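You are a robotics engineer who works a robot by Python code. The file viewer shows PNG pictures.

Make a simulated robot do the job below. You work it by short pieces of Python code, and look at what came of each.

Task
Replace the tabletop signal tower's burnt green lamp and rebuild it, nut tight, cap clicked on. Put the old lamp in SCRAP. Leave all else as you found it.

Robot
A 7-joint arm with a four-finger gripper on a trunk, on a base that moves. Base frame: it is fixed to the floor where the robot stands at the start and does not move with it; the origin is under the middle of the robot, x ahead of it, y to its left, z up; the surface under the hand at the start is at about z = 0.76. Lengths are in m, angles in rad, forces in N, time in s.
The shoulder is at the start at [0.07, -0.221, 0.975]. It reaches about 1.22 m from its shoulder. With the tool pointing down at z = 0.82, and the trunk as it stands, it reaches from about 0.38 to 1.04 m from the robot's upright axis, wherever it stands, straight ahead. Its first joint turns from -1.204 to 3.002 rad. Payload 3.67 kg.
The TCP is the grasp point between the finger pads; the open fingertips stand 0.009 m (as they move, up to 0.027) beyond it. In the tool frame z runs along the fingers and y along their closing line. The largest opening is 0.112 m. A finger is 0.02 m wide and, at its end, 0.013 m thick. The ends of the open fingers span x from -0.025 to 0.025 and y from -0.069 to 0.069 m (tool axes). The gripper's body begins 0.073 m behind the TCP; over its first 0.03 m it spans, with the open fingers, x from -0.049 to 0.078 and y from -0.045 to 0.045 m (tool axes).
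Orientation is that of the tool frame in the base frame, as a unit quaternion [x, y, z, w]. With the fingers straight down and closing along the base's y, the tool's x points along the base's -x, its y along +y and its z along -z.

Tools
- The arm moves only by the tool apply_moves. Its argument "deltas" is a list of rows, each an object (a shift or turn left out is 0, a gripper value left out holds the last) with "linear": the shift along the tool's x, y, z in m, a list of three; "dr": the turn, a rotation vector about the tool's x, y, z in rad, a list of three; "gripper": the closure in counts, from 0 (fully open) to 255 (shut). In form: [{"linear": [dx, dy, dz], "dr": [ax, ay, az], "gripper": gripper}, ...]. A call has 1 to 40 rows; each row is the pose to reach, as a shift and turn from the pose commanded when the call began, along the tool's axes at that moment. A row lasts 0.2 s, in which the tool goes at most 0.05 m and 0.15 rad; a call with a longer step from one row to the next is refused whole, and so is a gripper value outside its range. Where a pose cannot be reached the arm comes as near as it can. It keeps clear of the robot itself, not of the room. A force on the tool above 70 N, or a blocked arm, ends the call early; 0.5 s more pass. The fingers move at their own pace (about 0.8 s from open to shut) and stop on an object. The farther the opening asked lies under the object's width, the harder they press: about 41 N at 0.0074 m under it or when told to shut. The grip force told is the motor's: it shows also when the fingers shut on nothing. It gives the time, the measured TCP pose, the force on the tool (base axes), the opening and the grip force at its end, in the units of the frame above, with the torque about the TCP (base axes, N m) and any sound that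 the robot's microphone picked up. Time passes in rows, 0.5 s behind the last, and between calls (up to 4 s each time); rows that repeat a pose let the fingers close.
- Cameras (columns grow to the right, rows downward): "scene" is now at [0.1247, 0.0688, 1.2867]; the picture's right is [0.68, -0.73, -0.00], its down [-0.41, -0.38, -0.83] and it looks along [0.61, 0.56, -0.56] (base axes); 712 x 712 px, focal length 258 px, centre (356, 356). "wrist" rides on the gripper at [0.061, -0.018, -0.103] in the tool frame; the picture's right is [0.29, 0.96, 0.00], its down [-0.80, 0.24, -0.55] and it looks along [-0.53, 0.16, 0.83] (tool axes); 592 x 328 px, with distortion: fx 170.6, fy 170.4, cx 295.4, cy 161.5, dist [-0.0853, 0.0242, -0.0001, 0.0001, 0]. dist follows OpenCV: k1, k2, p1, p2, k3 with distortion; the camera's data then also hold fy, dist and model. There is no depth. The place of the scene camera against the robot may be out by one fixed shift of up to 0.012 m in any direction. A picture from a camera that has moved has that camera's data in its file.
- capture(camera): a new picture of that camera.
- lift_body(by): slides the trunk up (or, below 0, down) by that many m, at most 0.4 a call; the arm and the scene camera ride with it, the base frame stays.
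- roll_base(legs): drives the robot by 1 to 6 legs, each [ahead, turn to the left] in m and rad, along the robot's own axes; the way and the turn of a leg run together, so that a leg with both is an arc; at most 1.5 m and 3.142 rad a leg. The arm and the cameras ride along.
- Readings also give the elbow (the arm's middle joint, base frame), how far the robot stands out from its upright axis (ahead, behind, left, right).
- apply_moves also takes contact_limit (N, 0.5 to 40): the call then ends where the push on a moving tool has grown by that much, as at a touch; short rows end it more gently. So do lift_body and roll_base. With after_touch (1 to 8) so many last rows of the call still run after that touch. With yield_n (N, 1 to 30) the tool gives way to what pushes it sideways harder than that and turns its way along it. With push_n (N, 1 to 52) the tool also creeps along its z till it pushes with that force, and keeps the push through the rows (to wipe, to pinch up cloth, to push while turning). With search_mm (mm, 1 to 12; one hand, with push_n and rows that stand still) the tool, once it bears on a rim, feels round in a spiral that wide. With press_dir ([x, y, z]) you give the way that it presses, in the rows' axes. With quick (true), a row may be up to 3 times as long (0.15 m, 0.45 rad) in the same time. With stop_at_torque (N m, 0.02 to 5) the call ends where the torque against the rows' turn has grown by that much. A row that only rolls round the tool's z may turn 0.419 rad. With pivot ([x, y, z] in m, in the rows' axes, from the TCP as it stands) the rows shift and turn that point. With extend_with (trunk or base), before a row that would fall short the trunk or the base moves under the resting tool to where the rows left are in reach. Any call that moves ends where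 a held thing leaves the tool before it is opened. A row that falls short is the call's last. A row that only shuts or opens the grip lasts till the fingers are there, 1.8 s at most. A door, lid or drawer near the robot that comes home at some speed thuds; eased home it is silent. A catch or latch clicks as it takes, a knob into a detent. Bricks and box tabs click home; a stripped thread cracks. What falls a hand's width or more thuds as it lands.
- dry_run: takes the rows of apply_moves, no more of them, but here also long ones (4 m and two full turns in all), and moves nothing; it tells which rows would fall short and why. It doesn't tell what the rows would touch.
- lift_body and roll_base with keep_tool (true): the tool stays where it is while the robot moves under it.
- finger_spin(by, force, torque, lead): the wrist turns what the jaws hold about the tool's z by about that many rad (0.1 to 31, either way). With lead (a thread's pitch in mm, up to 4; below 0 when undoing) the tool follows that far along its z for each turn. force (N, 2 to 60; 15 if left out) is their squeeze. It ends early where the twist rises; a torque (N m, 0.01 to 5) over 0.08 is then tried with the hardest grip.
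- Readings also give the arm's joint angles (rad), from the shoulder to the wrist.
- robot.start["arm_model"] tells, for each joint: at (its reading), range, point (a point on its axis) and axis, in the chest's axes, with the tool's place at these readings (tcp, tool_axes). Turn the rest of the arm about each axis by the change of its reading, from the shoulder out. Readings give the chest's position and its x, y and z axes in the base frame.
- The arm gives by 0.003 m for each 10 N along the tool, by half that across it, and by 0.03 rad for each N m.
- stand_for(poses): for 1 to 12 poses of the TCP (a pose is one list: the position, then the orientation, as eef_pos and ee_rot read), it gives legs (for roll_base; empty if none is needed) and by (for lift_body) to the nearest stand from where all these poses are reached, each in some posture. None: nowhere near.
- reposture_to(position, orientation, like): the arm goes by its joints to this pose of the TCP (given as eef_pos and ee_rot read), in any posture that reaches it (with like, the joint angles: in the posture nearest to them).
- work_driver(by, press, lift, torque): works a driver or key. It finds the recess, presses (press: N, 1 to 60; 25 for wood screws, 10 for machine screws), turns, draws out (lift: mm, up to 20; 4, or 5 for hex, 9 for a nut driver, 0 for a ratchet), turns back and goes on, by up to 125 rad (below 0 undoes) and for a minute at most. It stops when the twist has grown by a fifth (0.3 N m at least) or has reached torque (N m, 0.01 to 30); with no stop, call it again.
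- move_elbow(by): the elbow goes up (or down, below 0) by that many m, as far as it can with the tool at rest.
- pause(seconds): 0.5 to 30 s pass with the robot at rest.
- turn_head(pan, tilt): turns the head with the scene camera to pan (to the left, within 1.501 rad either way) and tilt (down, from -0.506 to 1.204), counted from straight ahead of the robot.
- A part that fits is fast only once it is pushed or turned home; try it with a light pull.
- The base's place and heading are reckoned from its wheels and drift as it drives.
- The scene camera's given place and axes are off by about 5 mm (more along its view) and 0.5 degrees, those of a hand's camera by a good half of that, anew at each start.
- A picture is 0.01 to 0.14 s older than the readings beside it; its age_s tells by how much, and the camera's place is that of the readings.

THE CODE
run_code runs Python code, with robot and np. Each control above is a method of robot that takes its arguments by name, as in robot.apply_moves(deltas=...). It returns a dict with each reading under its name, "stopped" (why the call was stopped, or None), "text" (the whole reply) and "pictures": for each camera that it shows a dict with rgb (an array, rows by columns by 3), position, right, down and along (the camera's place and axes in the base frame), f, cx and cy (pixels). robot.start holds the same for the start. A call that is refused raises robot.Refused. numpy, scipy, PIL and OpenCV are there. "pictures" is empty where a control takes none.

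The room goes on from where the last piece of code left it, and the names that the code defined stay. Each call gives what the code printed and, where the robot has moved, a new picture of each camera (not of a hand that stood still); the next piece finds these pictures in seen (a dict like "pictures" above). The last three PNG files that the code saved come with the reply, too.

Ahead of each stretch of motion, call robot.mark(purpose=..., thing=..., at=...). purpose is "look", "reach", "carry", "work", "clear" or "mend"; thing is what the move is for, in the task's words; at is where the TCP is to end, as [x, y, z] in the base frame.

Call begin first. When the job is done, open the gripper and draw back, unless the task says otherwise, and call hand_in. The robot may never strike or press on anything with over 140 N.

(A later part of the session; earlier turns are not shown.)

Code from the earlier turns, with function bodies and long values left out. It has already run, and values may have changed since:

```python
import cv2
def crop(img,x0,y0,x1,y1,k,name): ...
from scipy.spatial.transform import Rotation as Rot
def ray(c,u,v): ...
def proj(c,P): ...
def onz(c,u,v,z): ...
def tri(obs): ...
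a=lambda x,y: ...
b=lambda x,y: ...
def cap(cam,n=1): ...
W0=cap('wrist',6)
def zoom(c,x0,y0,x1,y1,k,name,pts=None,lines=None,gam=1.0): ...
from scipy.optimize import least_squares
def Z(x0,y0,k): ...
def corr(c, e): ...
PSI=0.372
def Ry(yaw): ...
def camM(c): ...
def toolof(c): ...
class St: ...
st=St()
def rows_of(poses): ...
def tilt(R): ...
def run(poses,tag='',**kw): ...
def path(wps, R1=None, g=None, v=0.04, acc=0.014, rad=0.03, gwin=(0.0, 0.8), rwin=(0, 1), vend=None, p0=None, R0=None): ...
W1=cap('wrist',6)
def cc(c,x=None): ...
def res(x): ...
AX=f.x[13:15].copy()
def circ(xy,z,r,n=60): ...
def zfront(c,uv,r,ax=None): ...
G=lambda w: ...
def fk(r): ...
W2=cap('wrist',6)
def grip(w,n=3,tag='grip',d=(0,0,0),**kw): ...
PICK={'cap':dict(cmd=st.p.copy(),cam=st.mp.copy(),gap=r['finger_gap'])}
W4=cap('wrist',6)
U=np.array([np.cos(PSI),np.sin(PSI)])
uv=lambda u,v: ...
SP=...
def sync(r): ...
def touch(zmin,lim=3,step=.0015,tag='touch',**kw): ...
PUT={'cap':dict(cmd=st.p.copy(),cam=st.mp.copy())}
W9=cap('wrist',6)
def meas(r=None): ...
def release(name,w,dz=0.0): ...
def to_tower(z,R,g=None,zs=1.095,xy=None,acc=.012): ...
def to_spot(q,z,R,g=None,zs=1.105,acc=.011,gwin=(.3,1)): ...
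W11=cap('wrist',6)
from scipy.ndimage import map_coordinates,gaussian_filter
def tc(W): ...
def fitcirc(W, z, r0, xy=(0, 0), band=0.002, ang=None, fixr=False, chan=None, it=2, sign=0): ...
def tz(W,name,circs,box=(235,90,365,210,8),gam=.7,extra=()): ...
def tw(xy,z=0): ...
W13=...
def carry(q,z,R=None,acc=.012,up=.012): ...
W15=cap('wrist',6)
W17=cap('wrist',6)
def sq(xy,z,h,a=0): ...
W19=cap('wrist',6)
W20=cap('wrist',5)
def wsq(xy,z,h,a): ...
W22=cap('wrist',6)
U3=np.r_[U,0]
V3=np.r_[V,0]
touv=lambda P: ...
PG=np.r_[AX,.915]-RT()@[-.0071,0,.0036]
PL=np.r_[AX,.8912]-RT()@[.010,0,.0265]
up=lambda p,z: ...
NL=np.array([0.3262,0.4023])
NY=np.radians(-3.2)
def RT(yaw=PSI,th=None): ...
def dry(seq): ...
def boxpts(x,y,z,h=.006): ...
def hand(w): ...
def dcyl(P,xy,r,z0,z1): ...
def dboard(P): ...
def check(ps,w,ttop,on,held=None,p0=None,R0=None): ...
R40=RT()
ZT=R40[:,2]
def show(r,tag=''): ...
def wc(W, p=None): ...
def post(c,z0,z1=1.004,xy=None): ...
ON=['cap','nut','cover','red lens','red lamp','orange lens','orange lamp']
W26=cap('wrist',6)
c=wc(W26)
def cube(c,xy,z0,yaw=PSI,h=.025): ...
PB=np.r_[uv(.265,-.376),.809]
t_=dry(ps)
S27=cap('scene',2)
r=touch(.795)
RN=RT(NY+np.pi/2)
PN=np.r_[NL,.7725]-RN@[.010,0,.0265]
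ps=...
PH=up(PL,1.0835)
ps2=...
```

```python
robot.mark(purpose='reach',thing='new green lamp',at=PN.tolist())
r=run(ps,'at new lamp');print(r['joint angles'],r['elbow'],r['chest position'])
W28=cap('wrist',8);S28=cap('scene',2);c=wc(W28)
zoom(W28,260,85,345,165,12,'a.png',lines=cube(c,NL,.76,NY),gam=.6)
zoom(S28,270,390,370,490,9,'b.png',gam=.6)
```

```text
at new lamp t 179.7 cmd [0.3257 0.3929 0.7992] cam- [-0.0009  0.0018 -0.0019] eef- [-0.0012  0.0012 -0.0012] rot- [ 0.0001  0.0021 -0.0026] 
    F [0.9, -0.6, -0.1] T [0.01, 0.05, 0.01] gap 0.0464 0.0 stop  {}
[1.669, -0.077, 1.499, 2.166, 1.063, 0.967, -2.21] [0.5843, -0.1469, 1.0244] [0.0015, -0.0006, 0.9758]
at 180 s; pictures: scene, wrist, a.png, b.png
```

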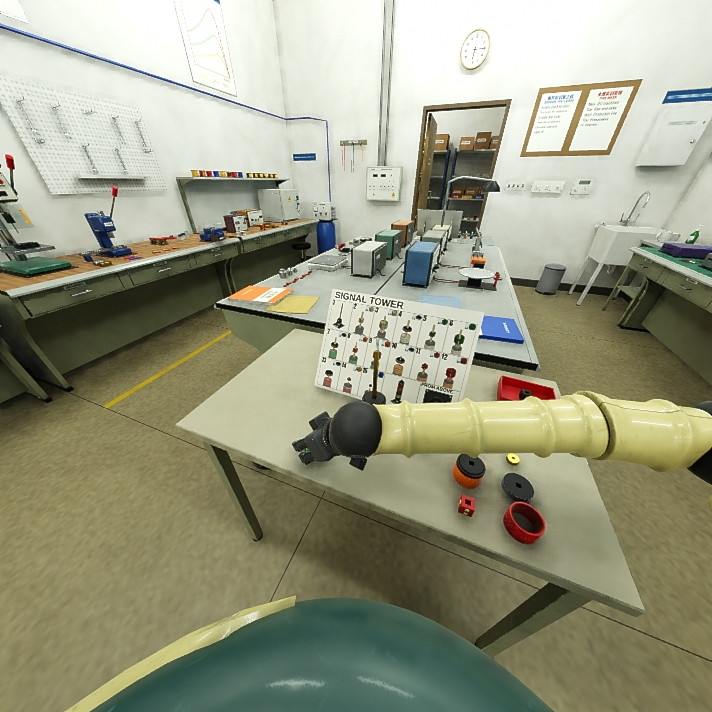

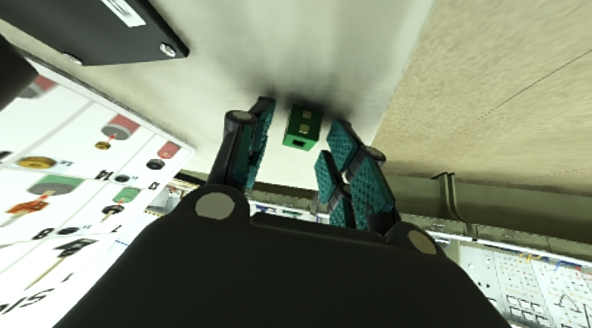

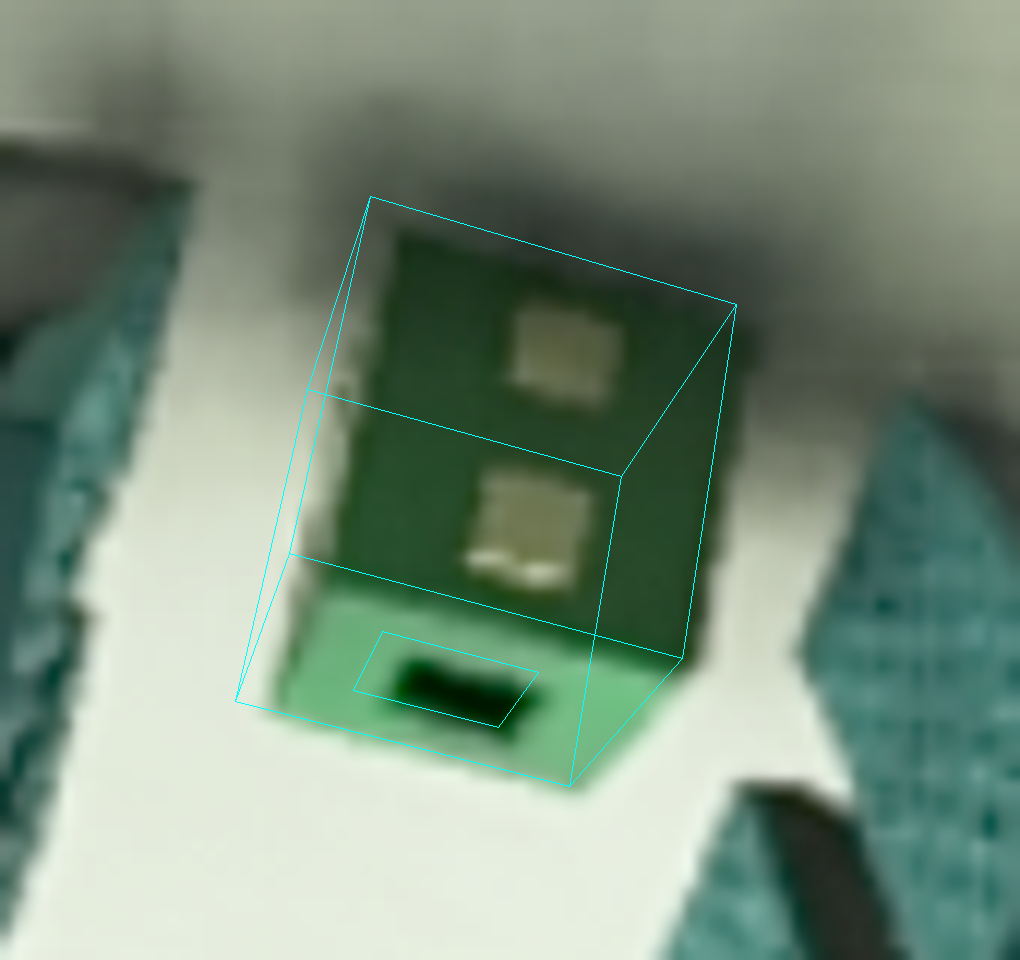

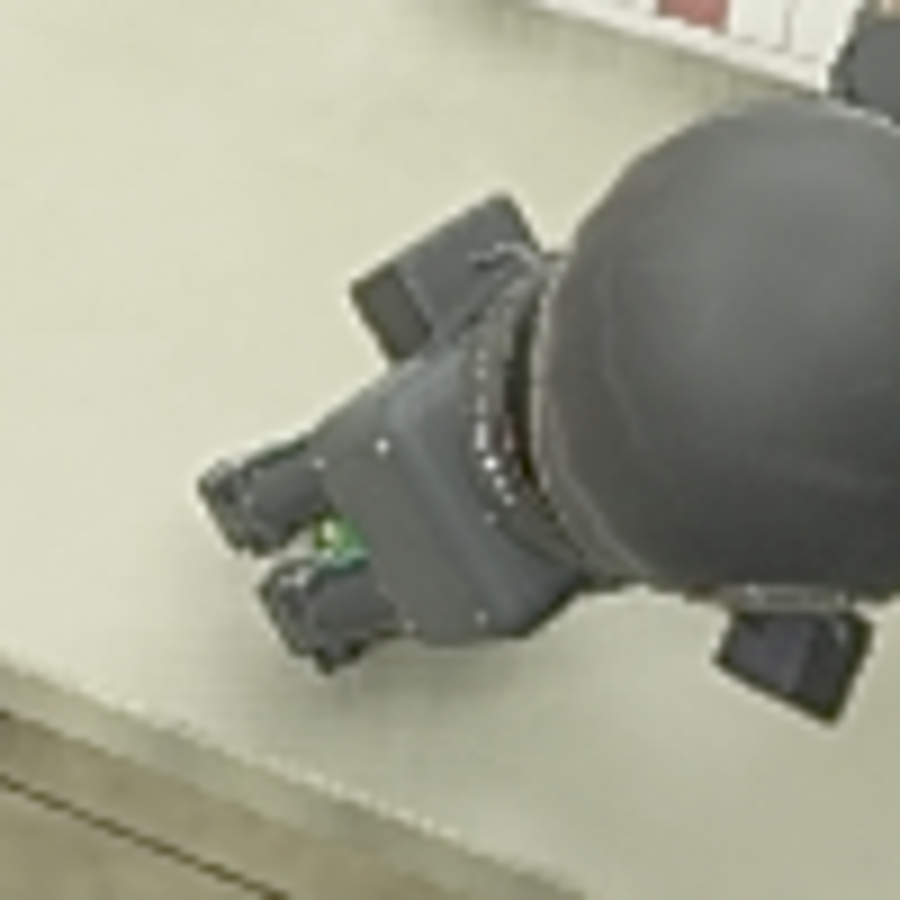

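```python
def darkc(W,P,rad=3):
    q=proj(cc(W),P)[0];im=W['rgb'].astype(float)[:,:,1]
    x,y=np.round(q).astype(int);sub=gaussian_filter(im[y-3:y+4,x-3:x+4],.8);j,i=np.unravel_index(sub.argmin(),sub.shape);x+=i-3;y+=j-3
    Y,X=np.mgrid[y-rad-2:y+rad+3,x-rad-2:x+rad+3];v=im[Y,X];m=np.hypot(X-x,Y-y)<=rad+.6
    w=np.clip(np.percentile(v[m],85)*.85-v,0,None)*m
    return np.array([(w*X).sum(),(w*Y).sum()])/w.sum()
obs=[]
for n,W in dict(W0=W0,W1=W1,W2=W2,W4=W4,W9=W9,W11=W11,W13=W13,W15=W15,W17=W17,W19=W19,W20=W20,W22=W22).items():
    d=np.linalg.norm(np.diff(proj(cc(W),sq(NL,.785,.012,NY)),axis=0),axis=1).min()
    q=darkc(W,np.r_[NL,.785],max(2,int(d*.36)));obs.append((cc(W),*q));print(n,onz(cc(W),*q,.785))
print(tri(obs)[0])
def edgefit(c,segs,x0,model,band=2.5,chan=(.3,.59,.11),it=3,prior=None):
    im=c['rgb'].astype(float)@np.array(chan);x=np.array(x0,float)
    for k in range(it):
        A=model(x);D=[]
        for si,(i,j) in enumerate(segs):
            pa,pb=proj(c,A[[i,j]]);t=(pb-pa);L=np.linalg.norm(t);nn=np.array([-t[1],t[0]])/L
            for f_ in np.linspace(.15,.85,max(3,int(L*.7))):
                q=proj(c,A[i]+(A[j]-A[i])*f_)[0];ss=np.linspace(-band,band,51) if k==0 else np.linspace(-1.5,1.5,51)
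                Q=q+ss[:,None]*nn;g=np.abs(np.gradient(map_coordinates(im,[Q[:,1],Q[:,0]],order=3,prefilter=False),ss));m=g.argmax()
                if 0<m<50 and g[m]>3:D.append((i,j,f_,Q[m],nn,np.sqrt(min(g[m],20)/20)))
        def rs(x):
            A=model(x);q=proj(c,np.array([A[i]+(A[j]-A[i])*f_ for i,j,f_,*_ in D]))
            e=np.array([w*(a-o)@n for a,(i,j,f_,o,n,w) in zip(q,D)])
            return e if prior is None else np.r_[e,prior(x)]
        f=least_squares(rs,x,loss='cauchy',f_scale=.3,x_scale=.001);x=f.x
    return x,len(D),float(np.median(np.abs(f.fun)))
def lc(W,yaw):
    # camera in a level frame at the TCP, x along the hand's heading
    c=cc(W);p,R=toolof(W);M=Rot.from_euler('z',-yaw).as_matrix()
    c['position']=M@(c['position']-p)
    for k in('right','down','along'):c[k]=M@c[k]
    return c
def cubem(x,h=.0115,H=.025): return np.vstack([sq(x[:2],x[2],h,x[3])[:4],sq(x[:2],x[2]+H,h,x[3])[:4]])
top=[(4,5),(5,6),(6,7),(7,4)];side=top+[(2,3),(2,6),(3,7)]
for n,W,zb in [('red held',PUT['red lamp']['Wheld'],-.0313),('red free',PUT['red lamp']['W'],-.0313),('or free',PUT['orange lamp']['W'],-.042)]:
    print(n,edgefit(lc(W,PSI),top+[(2,3),(3,7)],[0,0,0,.0115,.025],lambda x:cubem([x[0],x[1],zb,x[2]],x[3],x[4])))
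for n,W,yw in [('old',W26,PSI),('old bin',PUT['burnt green lamp']['W'],PSI),('new',W28,NY+np.pi/2)]:
    print(n,edgefit(lc(W,yw),side,[.009,0,-.038,0],cubem))
print('old expected',touv(np.r_[AX,0])-touv(PICK['old']['m']), 'new expected',(NL-meas()[:2]))
```

```text
W0 [0.3252 0.4023 0.785 ]
W1 [0.3259 0.4033 0.785 ]
W2 [0.3249 0.4035 0.785 ]
W4 [0.3254 0.4034 0.785 ]
W9 [0.325  0.4033 0.785 ]
W11 [0.3259 0.405  0.785 ]
W13 [0.326  0.4019 0.785 ]
W15 [0.3267 0.4021 0.785 ]
W17 [0.3262 0.4039 0.785 ]
W19 [0.3265 0.4025 0.785 ]
W20 [0.3257 0.4034 0.785 ]
W22 [0.3264 0.4028 0.785 ]
[0.3254 0.4037 0.7832]
red held (array([-0.0006, -0.0002, -0.0068,  0.0112,  0.0259]), 95, 0.13361170053349197)
red free (array([-0.0005, -0.0008,  0.0034,  0.0111,  0.0261]), 87, 0.16113192741143786)
or free (array([-0.    , -0.0006, -0.0017,  0.0114,  0.0248]), 96, 0.20961896677896769)
old (array([ 0.0033, -0.0009, -0.0365,  0.0464]), 99, 0.35949984737564095)
old bin (array([ 0.0092, -0.0008, -0.0381,  0.013 ]), 102, 0.12464567561890039)
new (array([ 0.0061, -0.0001, -0.0358, -0.0295]), 113, 0.2779551282656158)
old expected [[ 0.01    0.0009 -0.9177]] new expected [0.0016 0.0079]
at 180 s; pictures: none, as the robot has not moved
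```

```python
r=grip(.0170,3,d=(0,0,.0007))
PICK['new']=dict(cmd=st.p.copy(),m=meas(),gap=r['finger_gap'],W=cap('wrist',8))
assert .020<r['finger_gap']<.028 and np.linalg.norm(r['force'])<10
st.p+=np.array([-.0004,.0003,-.0004])
PH=np.r_[AX-.0092*U,1.079]
robot.mark(purpose='carry',thing='new green lamp',at=[*PH[:2],.917])
ps2=path([up(st.p,1.0),np.r_[uv(-.07,.05),1.11],up(PH,1.11),PH],R40,rwin=(.2,.9),rad=[.05,.04,.02],v=.04,acc=.011)
t_=dry(ps2);assert 'every' in t_
r=run(ps2,'lamp over rod')
W29=cap('wrist',8);S29=cap('scene',2);c=wc(W29)
zoom(W29,265,55,350,165,10,'a.png',lines=cube(c,AX,meas()[2]-.0385)+post(c,.96)+[proj(c,circ(AX,1.034,.0025))],gam=.6)
zoom(S29,345,300,410,380,12,'b.png',gam=.6)
zoom(PICK['new']['W'],265,55,350,165,10,'c.png',gam=.6)
```

```text
grip t 180.9 cmd [0.3257 0.3929 0.7999] cam- [ 0.0006  0.0001 -0.0013] eef- [ 0.0005  0.0006 -0.0019] rot- [-0.0007  0.0025 -0.0051] 
    F [-0.4, -0.5, -0.1] T [0.01, 0.01, -0.01] gap 0.0247 36.1 stop  {'mean force': [-0.14, -0.23, 0.19]}
lamp over rod t 185.0 cmd [0.458  0.3318 1.079 ] cam- [-0.0007  0.001   0.0002] eef- [0.     0.0003 0.001 ] rot- [0.0006 0.0011 0.0022] 
    F [0.4, -0.3, -0.7] T [-0.02, 0.0, 0.02] gap 0.0247 36.3 stop  {}
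at 185 s; pictures: scene, wrist, a.png, b.png, c.png
```

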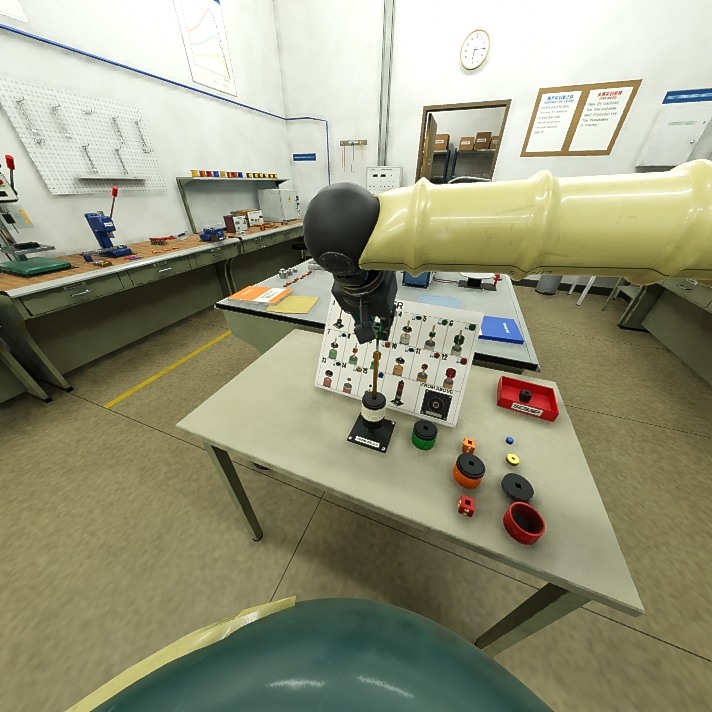

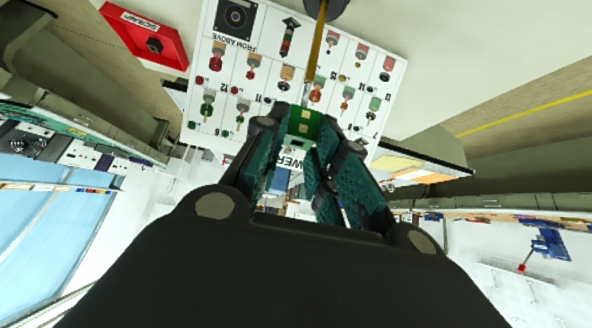

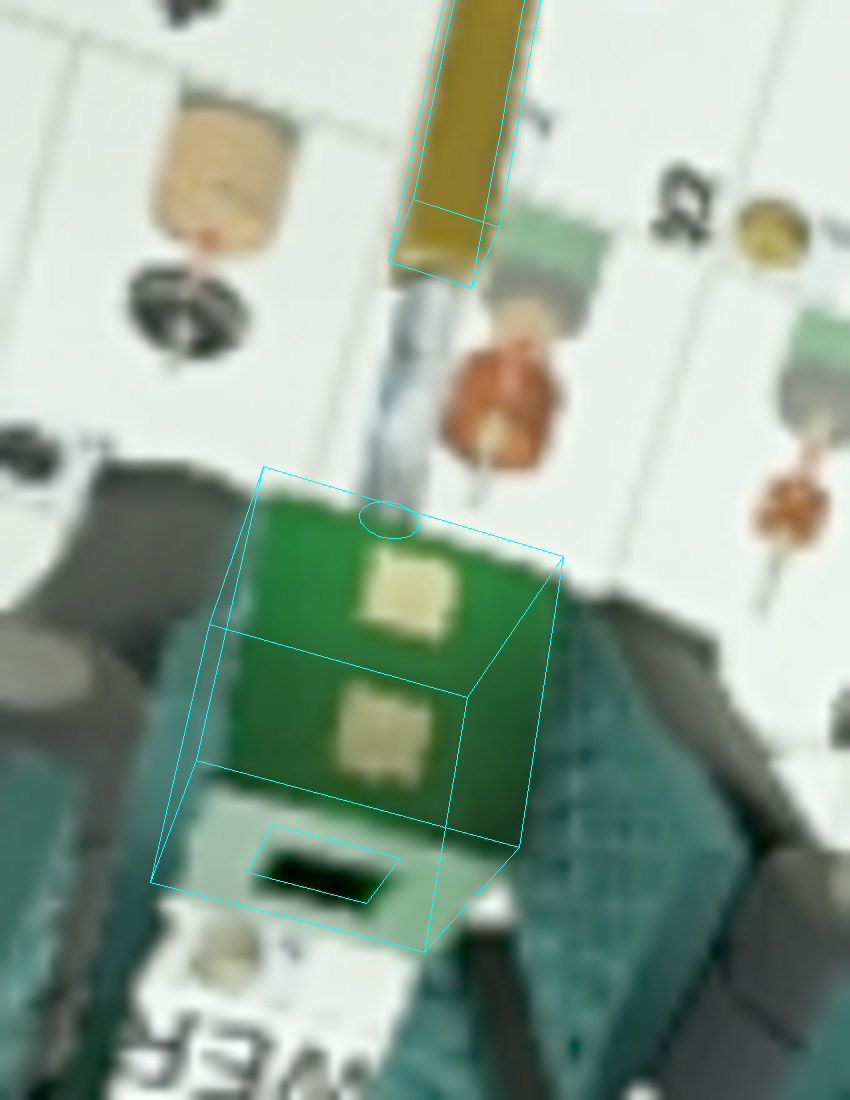

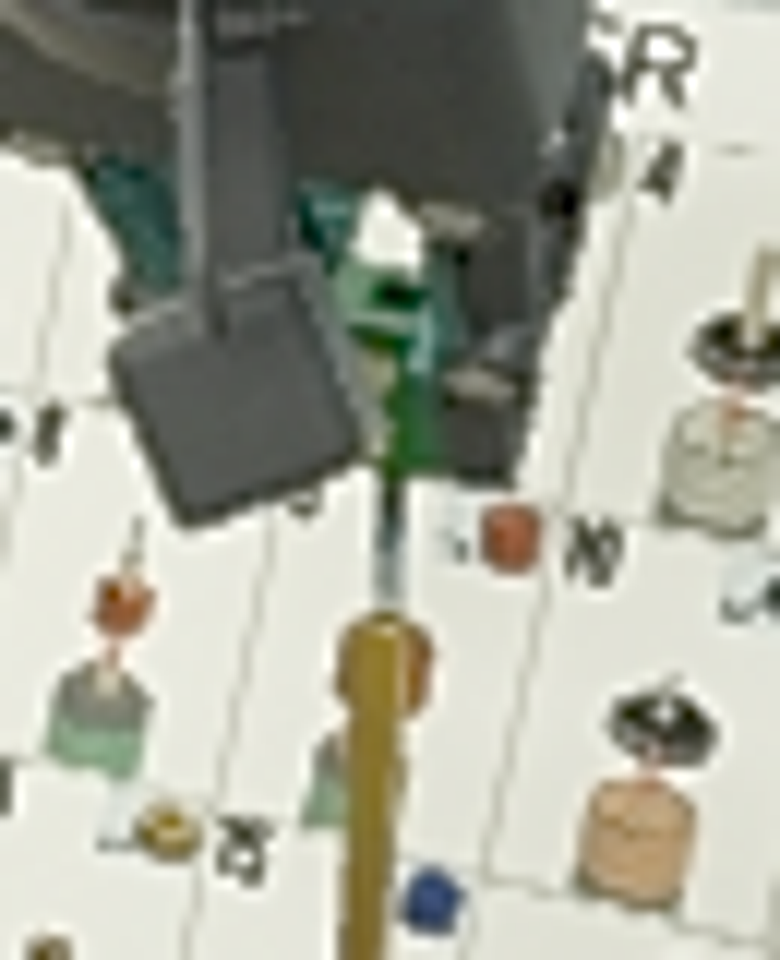

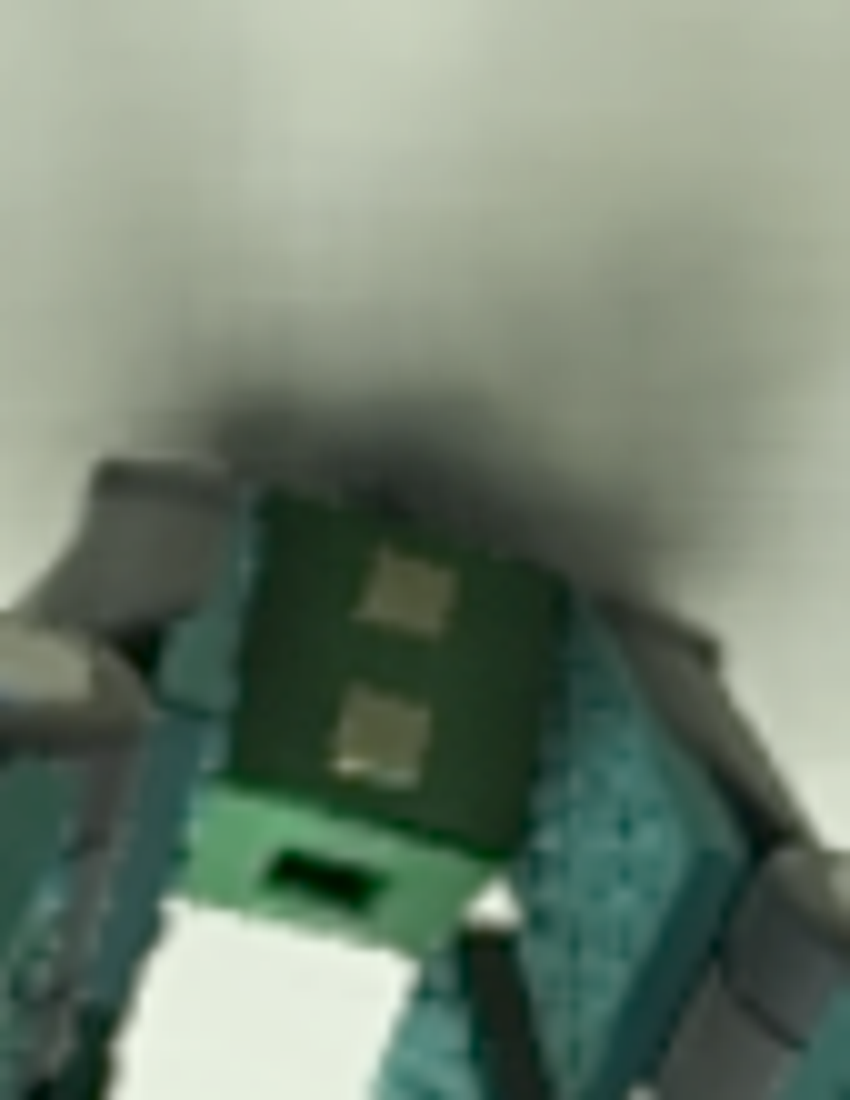

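```python
r=touch(1.034,lim=4,step=.003,tag='thread')
W30=cap('wrist',8);c=wc(W30)
zoom(W30,265,65,350,175,10,'a.png',lines=post(c,.96,1.007)+[proj(c,circ(AX,1.034,.0025))],gam=.6)
```

```text
thread t 188.4 cmd [0.458  0.3318 1.034 ] cam- [-0.0004 -0.     -0.0012] eef- [ 0.0001 -0.0003 -0.0017] rot- [ 0.0017  0.0007 -0.0065] 
    F [0.1, 0.4, 0.6] T [-0.02, 0.01, -0.02] gap 0.0247 35.7 stop  {}
at 188 s; pictures: scene, wrist, a.png
```

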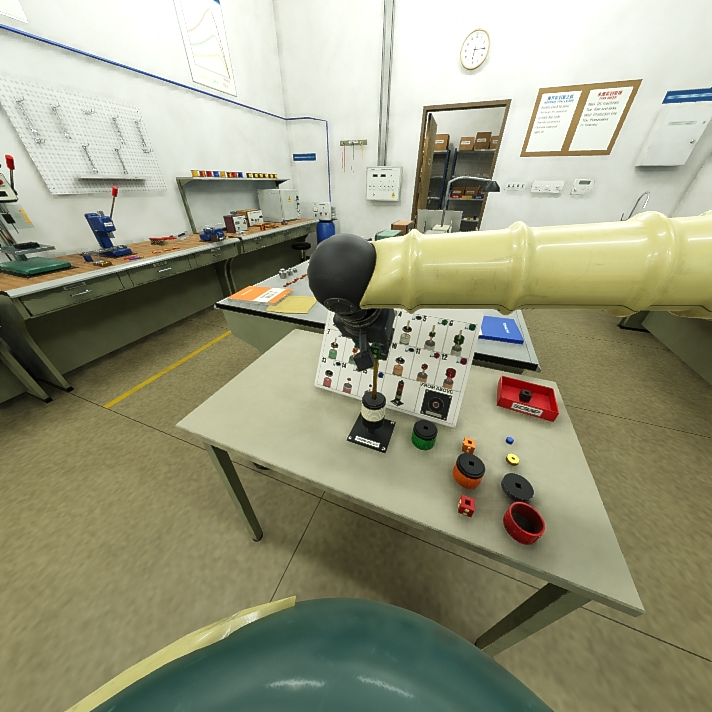

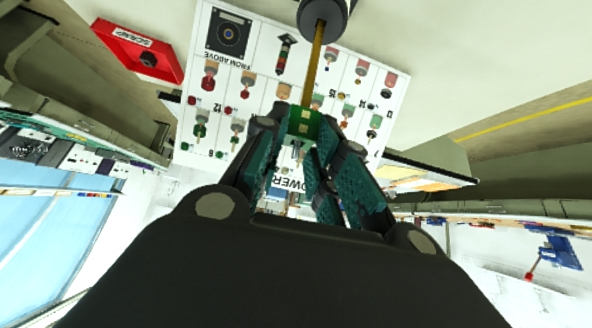

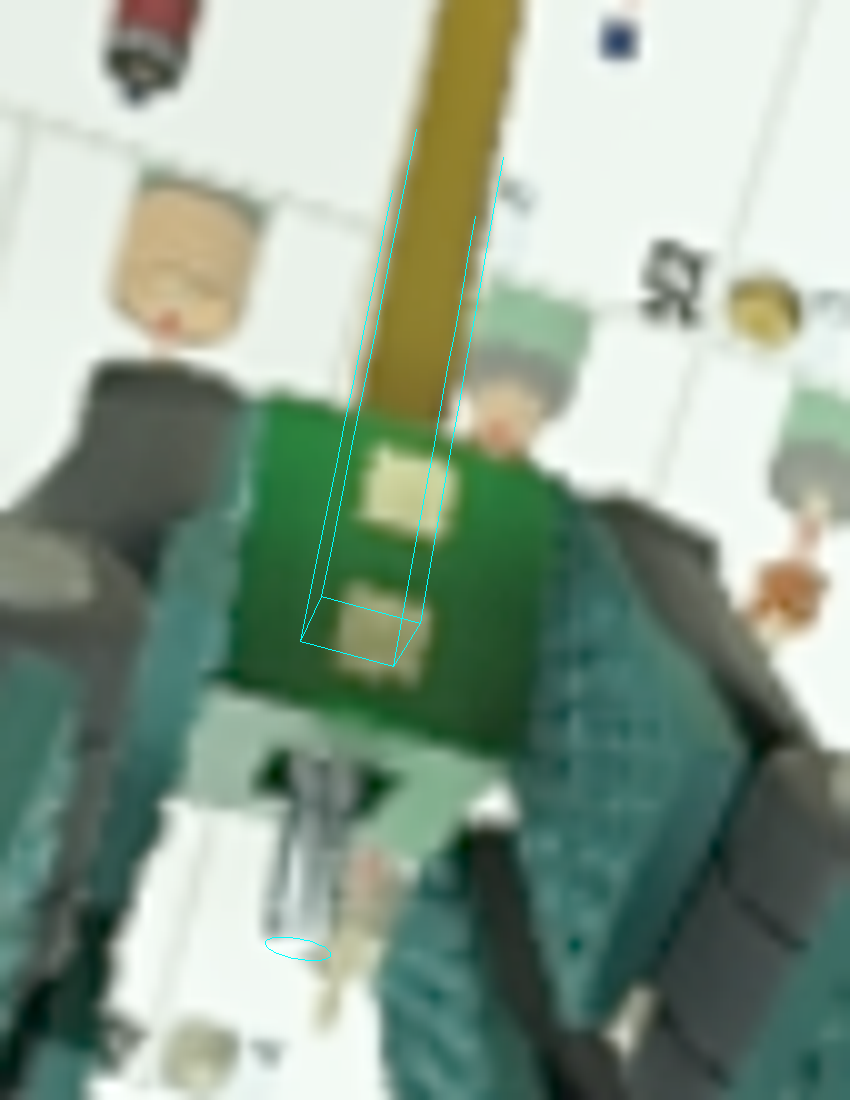

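```python
st.p[2]-=.0005
r=run(path([up(st.p,.9235)],v=.02,acc=.006),'slide')
assert not r['stopped'] and np.linalg.norm(r['force'])<8
r=touch(.910,lim=4)
W31=cap('wrist',6);c=wc(W31)
zoom(W31,245,80,355,200,8,'a.png',lines=cube(c,AX,.8785),gam=.5)
```

```text
slide t 190.5 cmd [0.458  0.3318 0.9235] cam- [-0.      0.0008  0.    ] eef- [ 0.0011  0.0002 -0.0005] rot- [ 0.001   0.0002 -0.0054] 
    F [0.4, 0.1, 0.1] T [-0.03, 0.02, 0.03] gap 0.024 35.9 stop  {}
touch t 192.6 cmd [0.458  0.3318 0.91  ] cam- [ 0.0001 -0.0002  0.0054] eef- [-0.0005  0.0005  0.0065] rot- [ 0.0007  0.0006 -0.006 ] 
    F [-0.9, -1.0, 1.2] T [0.02, 0.01, -0.01] gap 0.024 36.2 stop stopped in row 8: the force on the tool changed by as much as was asked; the commanded pose now lies on the row's line, as far along as the tool got {}
   synced [0.458  0.3318 0.9156]
at 193 s; pictures: scene, wrist, a.png
```

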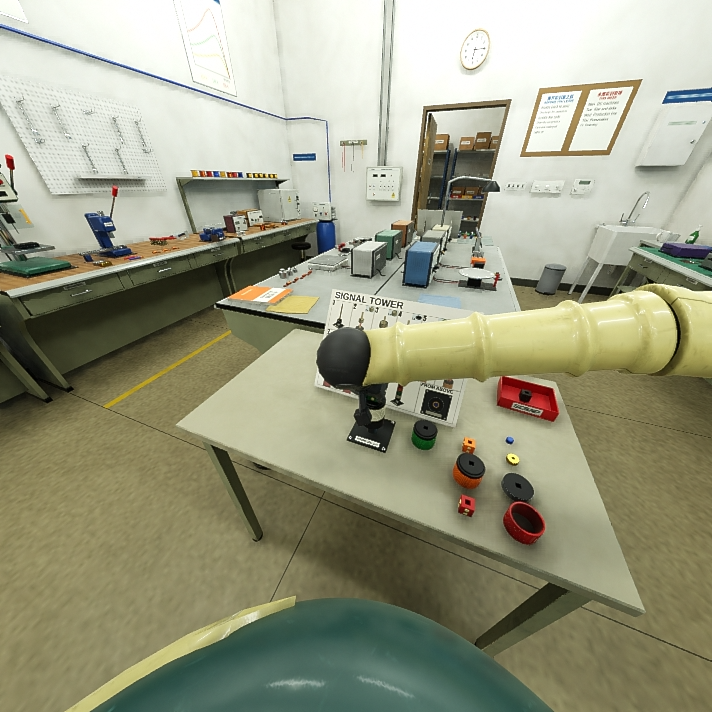

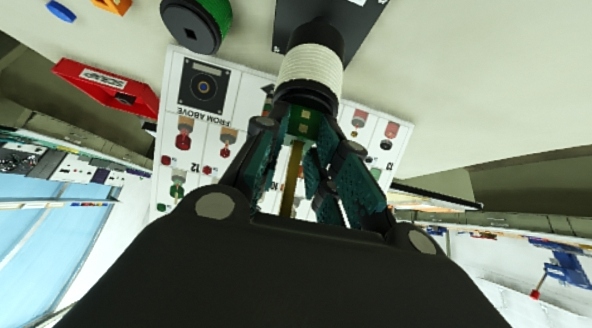

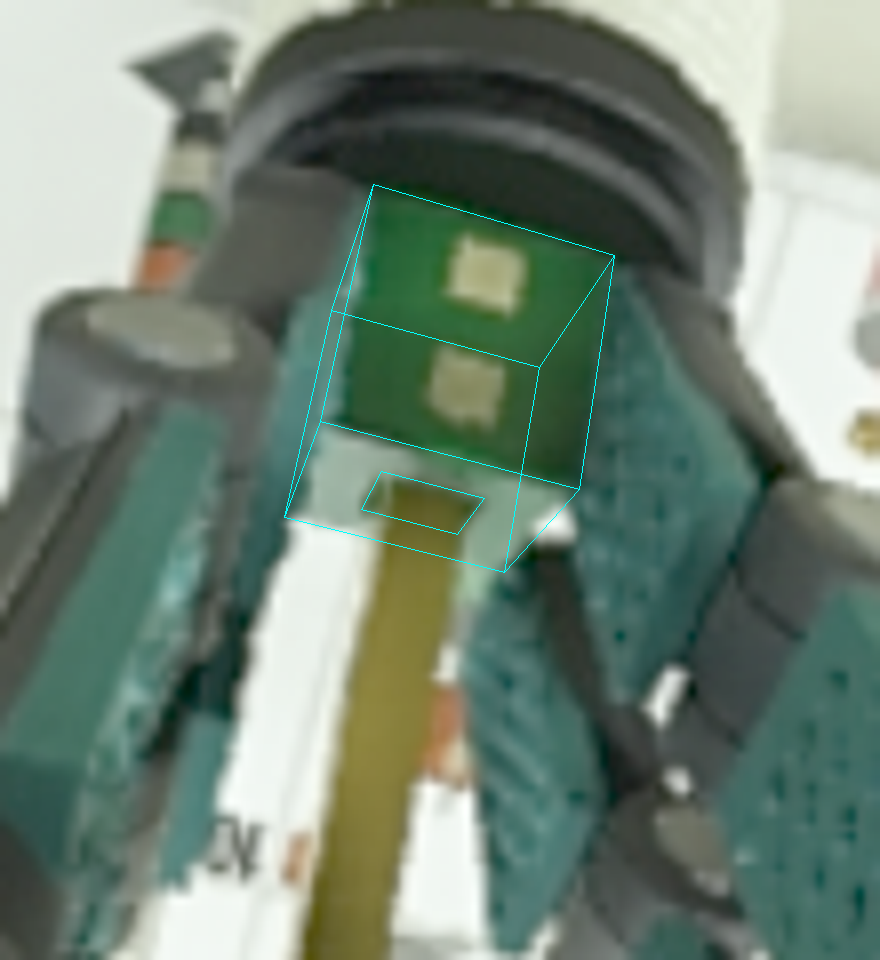

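```python
release('new green lamp',.046)
K='green lens with its spacer';tg=(PUT[K]['cam']+PUT[K]['m2'])/2;print(tg)
ps=path([st.p-.075*ZT,st.p-.075*ZT-.05*V3,tg+[0,0,.13]-.045*U3,tg],g=G(.072),gwin=(.45,1),rad=[.02,.03,.05],v=.042,acc=.010)
print([q[2] for q in ps]);check(ps,.072,.9035,ON+['green lens']);t_=dry(ps);assert 'every' in t_
robot.mark(purpose='reach',thing=K,at=tg.tolist())
r=run(ps,'at green pair')
def shift(Wa,Wb,box,mask=None):
    # picture shift of Wb against Wa in a box
    x0,y0,x1,y1=box;A=gaussian_filter(Wa['rgb'].astype(float),(.6,.6,0));B=gaussian_filter(Wb['rgb'].astype(float),(.6,.6,0))
    Y,X=np.mgrid[y0:y1,x0:x1];m=np.ones(X.shape,bool) if mask is None else mask[Y,X];X,Y=X[m],Y[m]
    def rs(d):return np.concatenate([map_coordinates(B[:,:,k],[Y+d[1],X+d[0]],order=1)*d[2]+d[3]-A[Y,X,k] for k in range(3)])
    best=min((least_squares(rs,[a_+.1,b_+.1,1,0],loss='soft_l1',f_scale=5,diff_step=None) for a_,b_ in[(0,0),(1.5,0),(-1.5,0),(0,1.5),(0,-1.5)]),key=lambda f:f.cost)
    return best.x[:2],float(np.median(np.abs(best.fun)))
def hullmask(c,P,grow=2):
    m=np.zeros(c['rgb'].shape[:2],np.uint8);cv2.fillConvexPoly(m,cv2.convexHull(np.round(proj(c,P)).astype(np.int32)),1)
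    return cv2.dilate(m,np.ones((2*grow+1,)*2,np.uint8)).astype(bool)
def offs(Wa,Wb,xy,r_,z0,z1,grow=2):
    # how far the hand must move so that the thing looks as it did in Wa (same height assumed)
    c=cc(Wa);P=np.vstack([circ(xy,z0,r_),circ(xy,z1,r_)]);m=hullmask(c,P,grow);ys,xs=np.nonzero(m)
    d,e=shift(Wa,Wb,(xs.min(),ys.min(),xs.max()+1,ys.max()+1),m)
    zc_=(z0+2*z1)/3;q=proj(c,np.r_[xy,zc_])[0];o=onz(c,*(q+d),zc_)-onz(c,*q,zc_)
    print('   px',d,'res',round(e,2),'move',o,'u,v',o@U3,o@V3);return o
W32=cap('wrist',6)
o=offs(PUT[K]['W'],W32,SP['green lens'],.028,.76,.803)
print('release shift');offs(PUT[K]['Wheld'],PUT[K]['W'],SP['green lens'],.024,.77,.805,0)
zoom(W32,235,70,365,200,7,'a.png',gam=.6);zoom(PUT[K]['W'],235,70,365,200,7,'b.png',gam=.6)
```

```text
open t 193.4 cmd [0.458  0.3318 0.9156] cam- [ 0.0003 -0.0003 -0.0005] eef- [-0.0004  0.0004  0.0007] rot- [ 0.0005  0.0009 -0.006 ] 
    F [0.3, -0.1, 1.1] T [-0.04, 0.01, -0.01] gap 0.0465 0.0 stop  {'mean force': [0.21, 0.19, 0.43]}
[0.5237 0.2224 0.7979]
[None, None, None, None, None, 90.33632286995517, 90.33632286995517, 90.33632286995517, 90.33632286995517, 90.33632286995517, 90.33632286995517, 90.33632286995517, 90.33632286995517]
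13 rows {'rod': (0.0126, 5), 'tower': (0.007, 0), 'board': (0.0509, 12), 'table': (0.0015, 12), 'cap': (0.1499, 12), 'nut': (0.1358, 12), 'cover': (0.1148, 12), 'red lens': (0.1286, 12), 'red lamp': (0.0484, 12), 'orange lens': (0.0161, 11), 'orange lamp': (0.0352, 11), 'green lens': (0.0062, 10)}
at green pair t 196.3 cmd [0.5237 0.2224 0.7979] cam- [ 0.0001 -0.0013  0.0006] eef- [ 0.0011 -0.0005 -0.0005] rot- [ 0.0024 -0.0024 -0.0041] 
    F [-0.3, 0.3, -0.4] T [0.01, -0.01, 0.0] gap 0.0726 0.0 stop  {}
   px [0.8473 0.47  ] res 1.45 move [0.0002 0.0009 0.    ] u,v 0.0004872333393648844 0.0007914939122703248
release shift
   px [-0.3376 -0.0566] res 1.38 move [ 0.0001 -0.0002  0.    ] u,v 6.0131288396464984e-05 -0.0002503307621500544
at 196 s; pictures: scene, wrist, a.png, b.png
```

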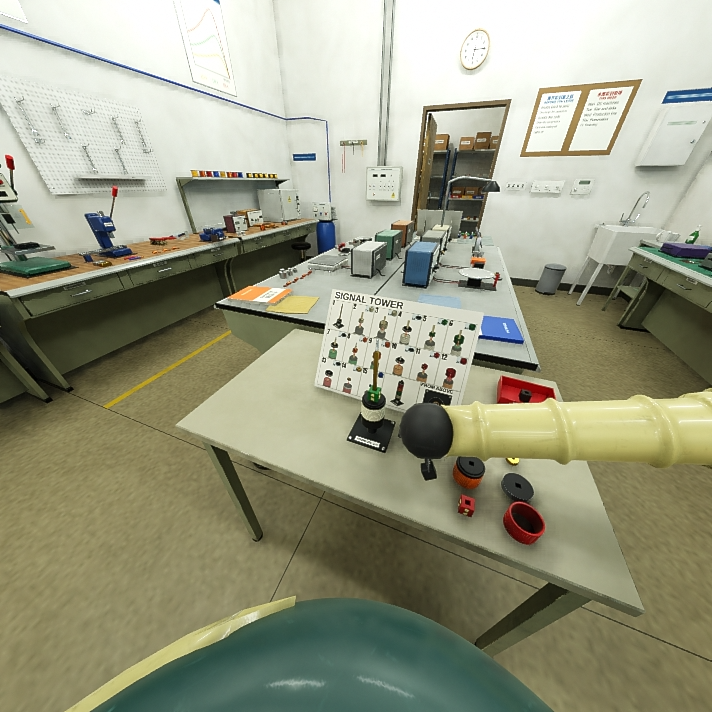

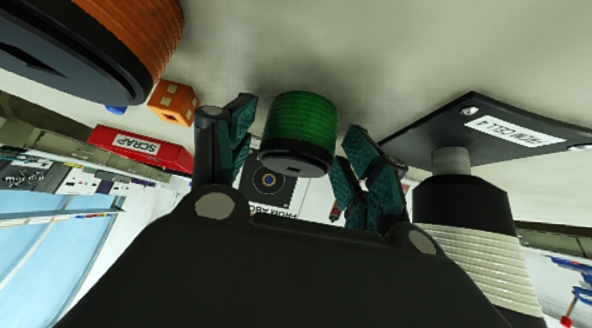

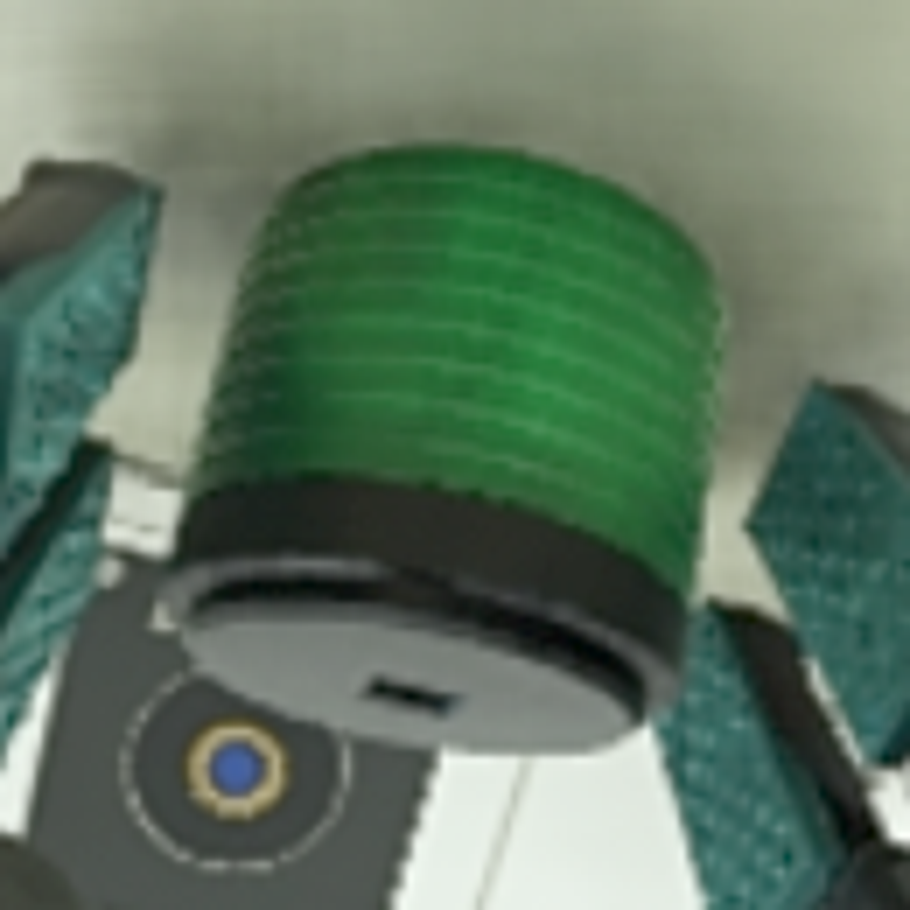

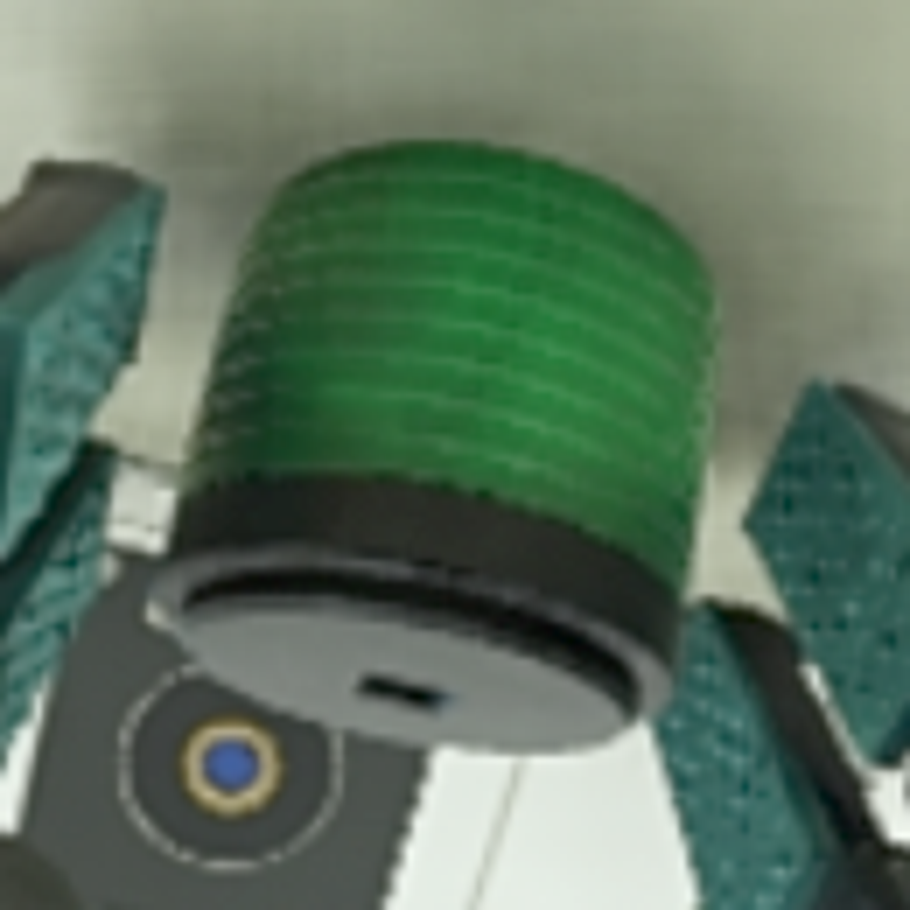

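```python
r=grip(.0475,3,d=.0006*V3+.0001*U3)
assert .050<r['finger_gap']<.058 and np.linalg.norm(r['force'])<10
PH=np.r_[PG[:2],1.046]
robot.mark(purpose='carry',thing=K,at=[*PH[:2],.912])
ps=path([up(st.p,1.11),up(PH,1.11),PH],rad=[.055,.025],v=.042,acc=.011)
t_=dry(ps);assert 'every' in t_
r=run(ps,'pair over rod')
W33=cap('wrist',8);c=wc(W33)
print('in hand vs before');offs(PUT[K]['Wheld'],W33,SP['green lens'],.020,.775,.806,0)
zoom(W33,245,45,355,195,7,'a.png',lines=post(c,.96,1.007)+[proj(c,circ(AX,meas()[2]+dz,r_)) for dz,r_ in[(-.038,.0278),(.0045,.0278)]]+[proj(c,sq(AX,meas()[2]+.009,.005,PSI))],gam=.6)
W=PICK['green lens']['W'];c=wc(W,PICK['green lens']['m']);zz=PICK['green lens']['m'][2]
zoom(W,245,45,355,195,7,'b.png',lines=post(c,.921,.95)+[proj(c,circ(AX,zz+dz,r_)) for dz,r_ in[(-.038,.0278),(.0045,.0278)]]+[proj(c,sq(AX,zz+.009,.005,PSI))],gam=.6)
```

```text
grip t 197.5 cmd [0.5235 0.223  0.7979] cam- [-0.0001 -0.0011  0.0012] eef- [-0.0014  0.0005 -0.0007] rot- [ 0.0044 -0.0017 -0.0054] 
    F [-0.1, 0.2, 0.8] T [0.01, -0.02, -0.02] gap 0.0559 40.5 stop  {'mean force': [-0.04, -0.07, 0.38]}
pair over rod t 201.1 cmd [0.4593 0.3323 1.046 ] cam- [-0.0004  0.001   0.0002] eef- [ 0.0001  0.0009 -0.0008] rot- [ 0.0023 -0.     -0.0042] 
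    F [-0.3, -0.1, 0.0] T [-0.02, 0.03, 0.05] gap 0.0559 40.1 stop  {}
in hand vs before
   px [0.2293 0.6372] res 2.77 move [0.001  0.0009 0.    ] u,v 0.0012769847108742144 0.00047335008696605376
at 201 s; pictures: scene, wrist, a.png, b.png
```

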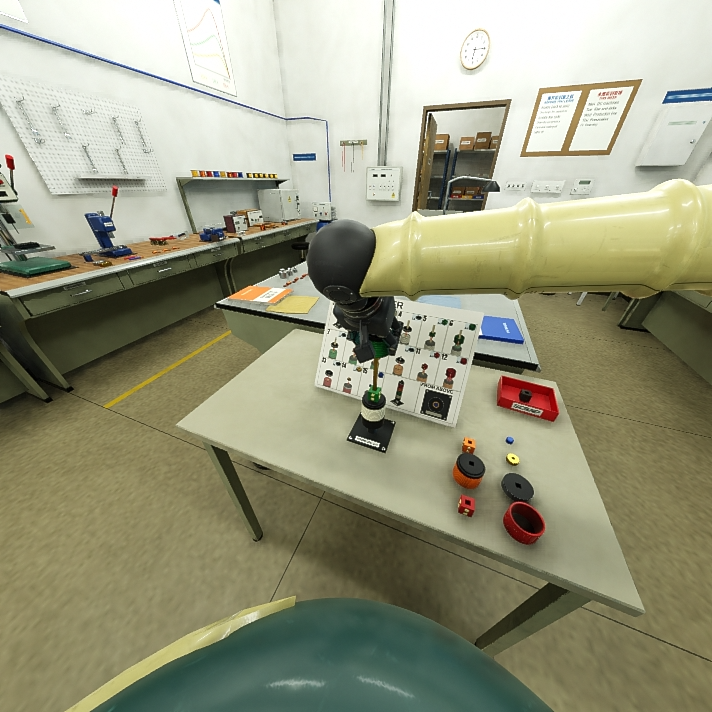

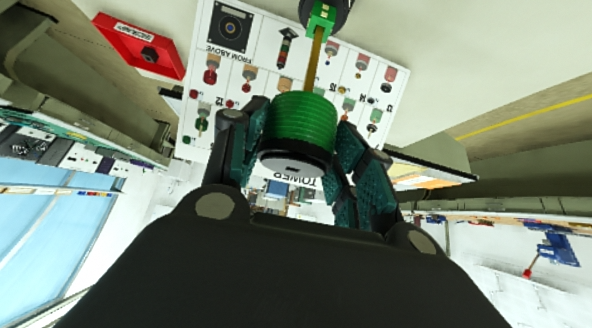

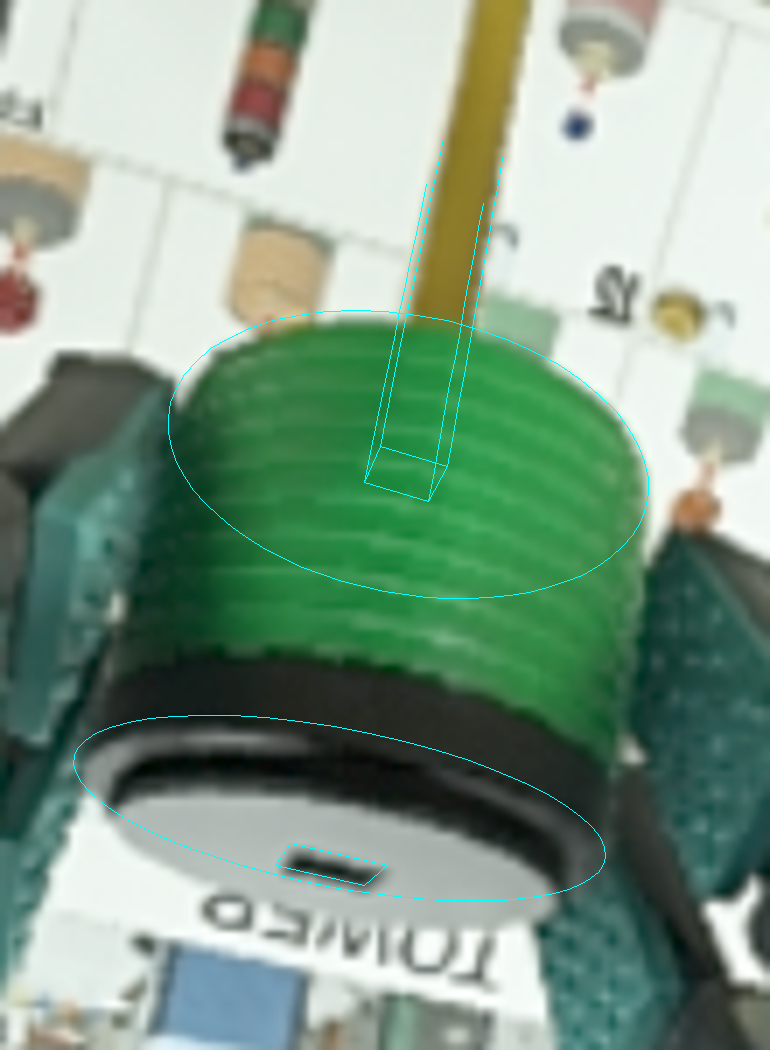

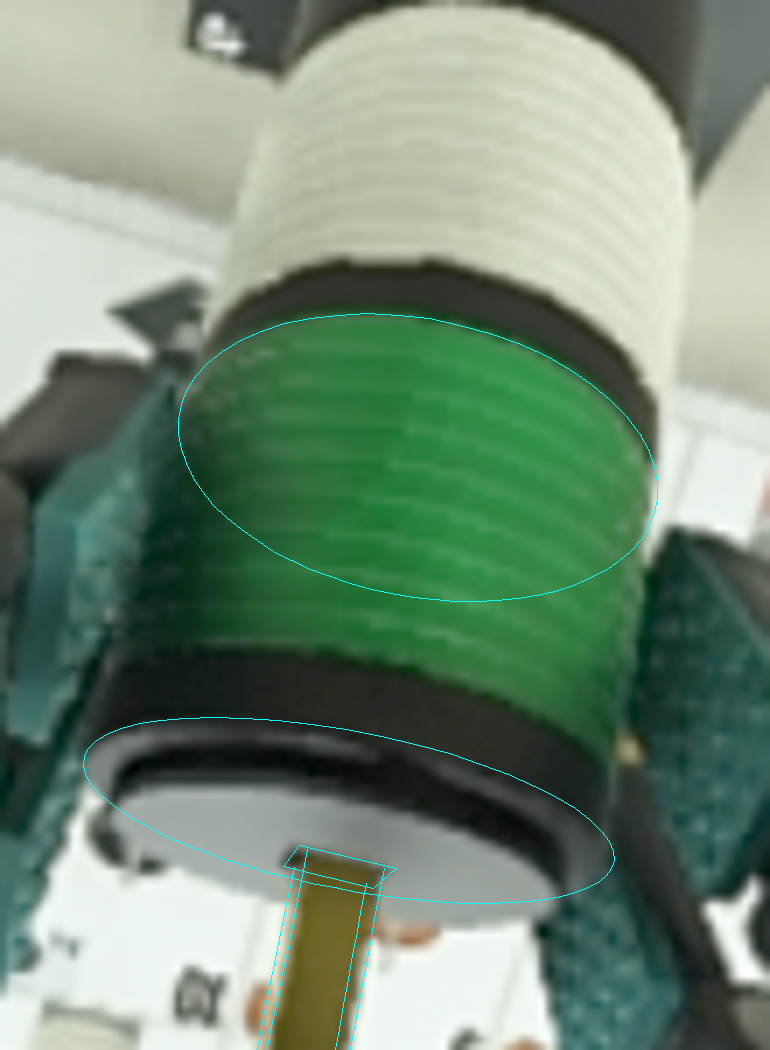

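```python
r=touch(1.002,lim=4,step=.003,tag='thread')
W34=cap('wrist',8);c=wc(W34)
zoom(W34,245,65,355,225,6,'a.png',lines=[proj(c,circ(AX,1.034,.0025))]+[proj(c,circ(AX,meas()[2]+dz,r_)) for dz,r_ in[(-.038,.0278),(.0045,.0278)]],gam=.6)
```

```text
thread t 204.4 cmd [0.4593 0.3323 1.002 ] cam- [ 0.0001  0.0001 -0.0001] eef- [ 0.0001  0.0002 -0.0021] rot- [ 0.0025 -0.0017 -0.0052] 
    F [-0.2, 0.2, -1.0] T [0.02, 0.04, -0.02] gap 0.0559 40.2 stop  {}
at 204 s; pictures: scene, wrist, a.png
```

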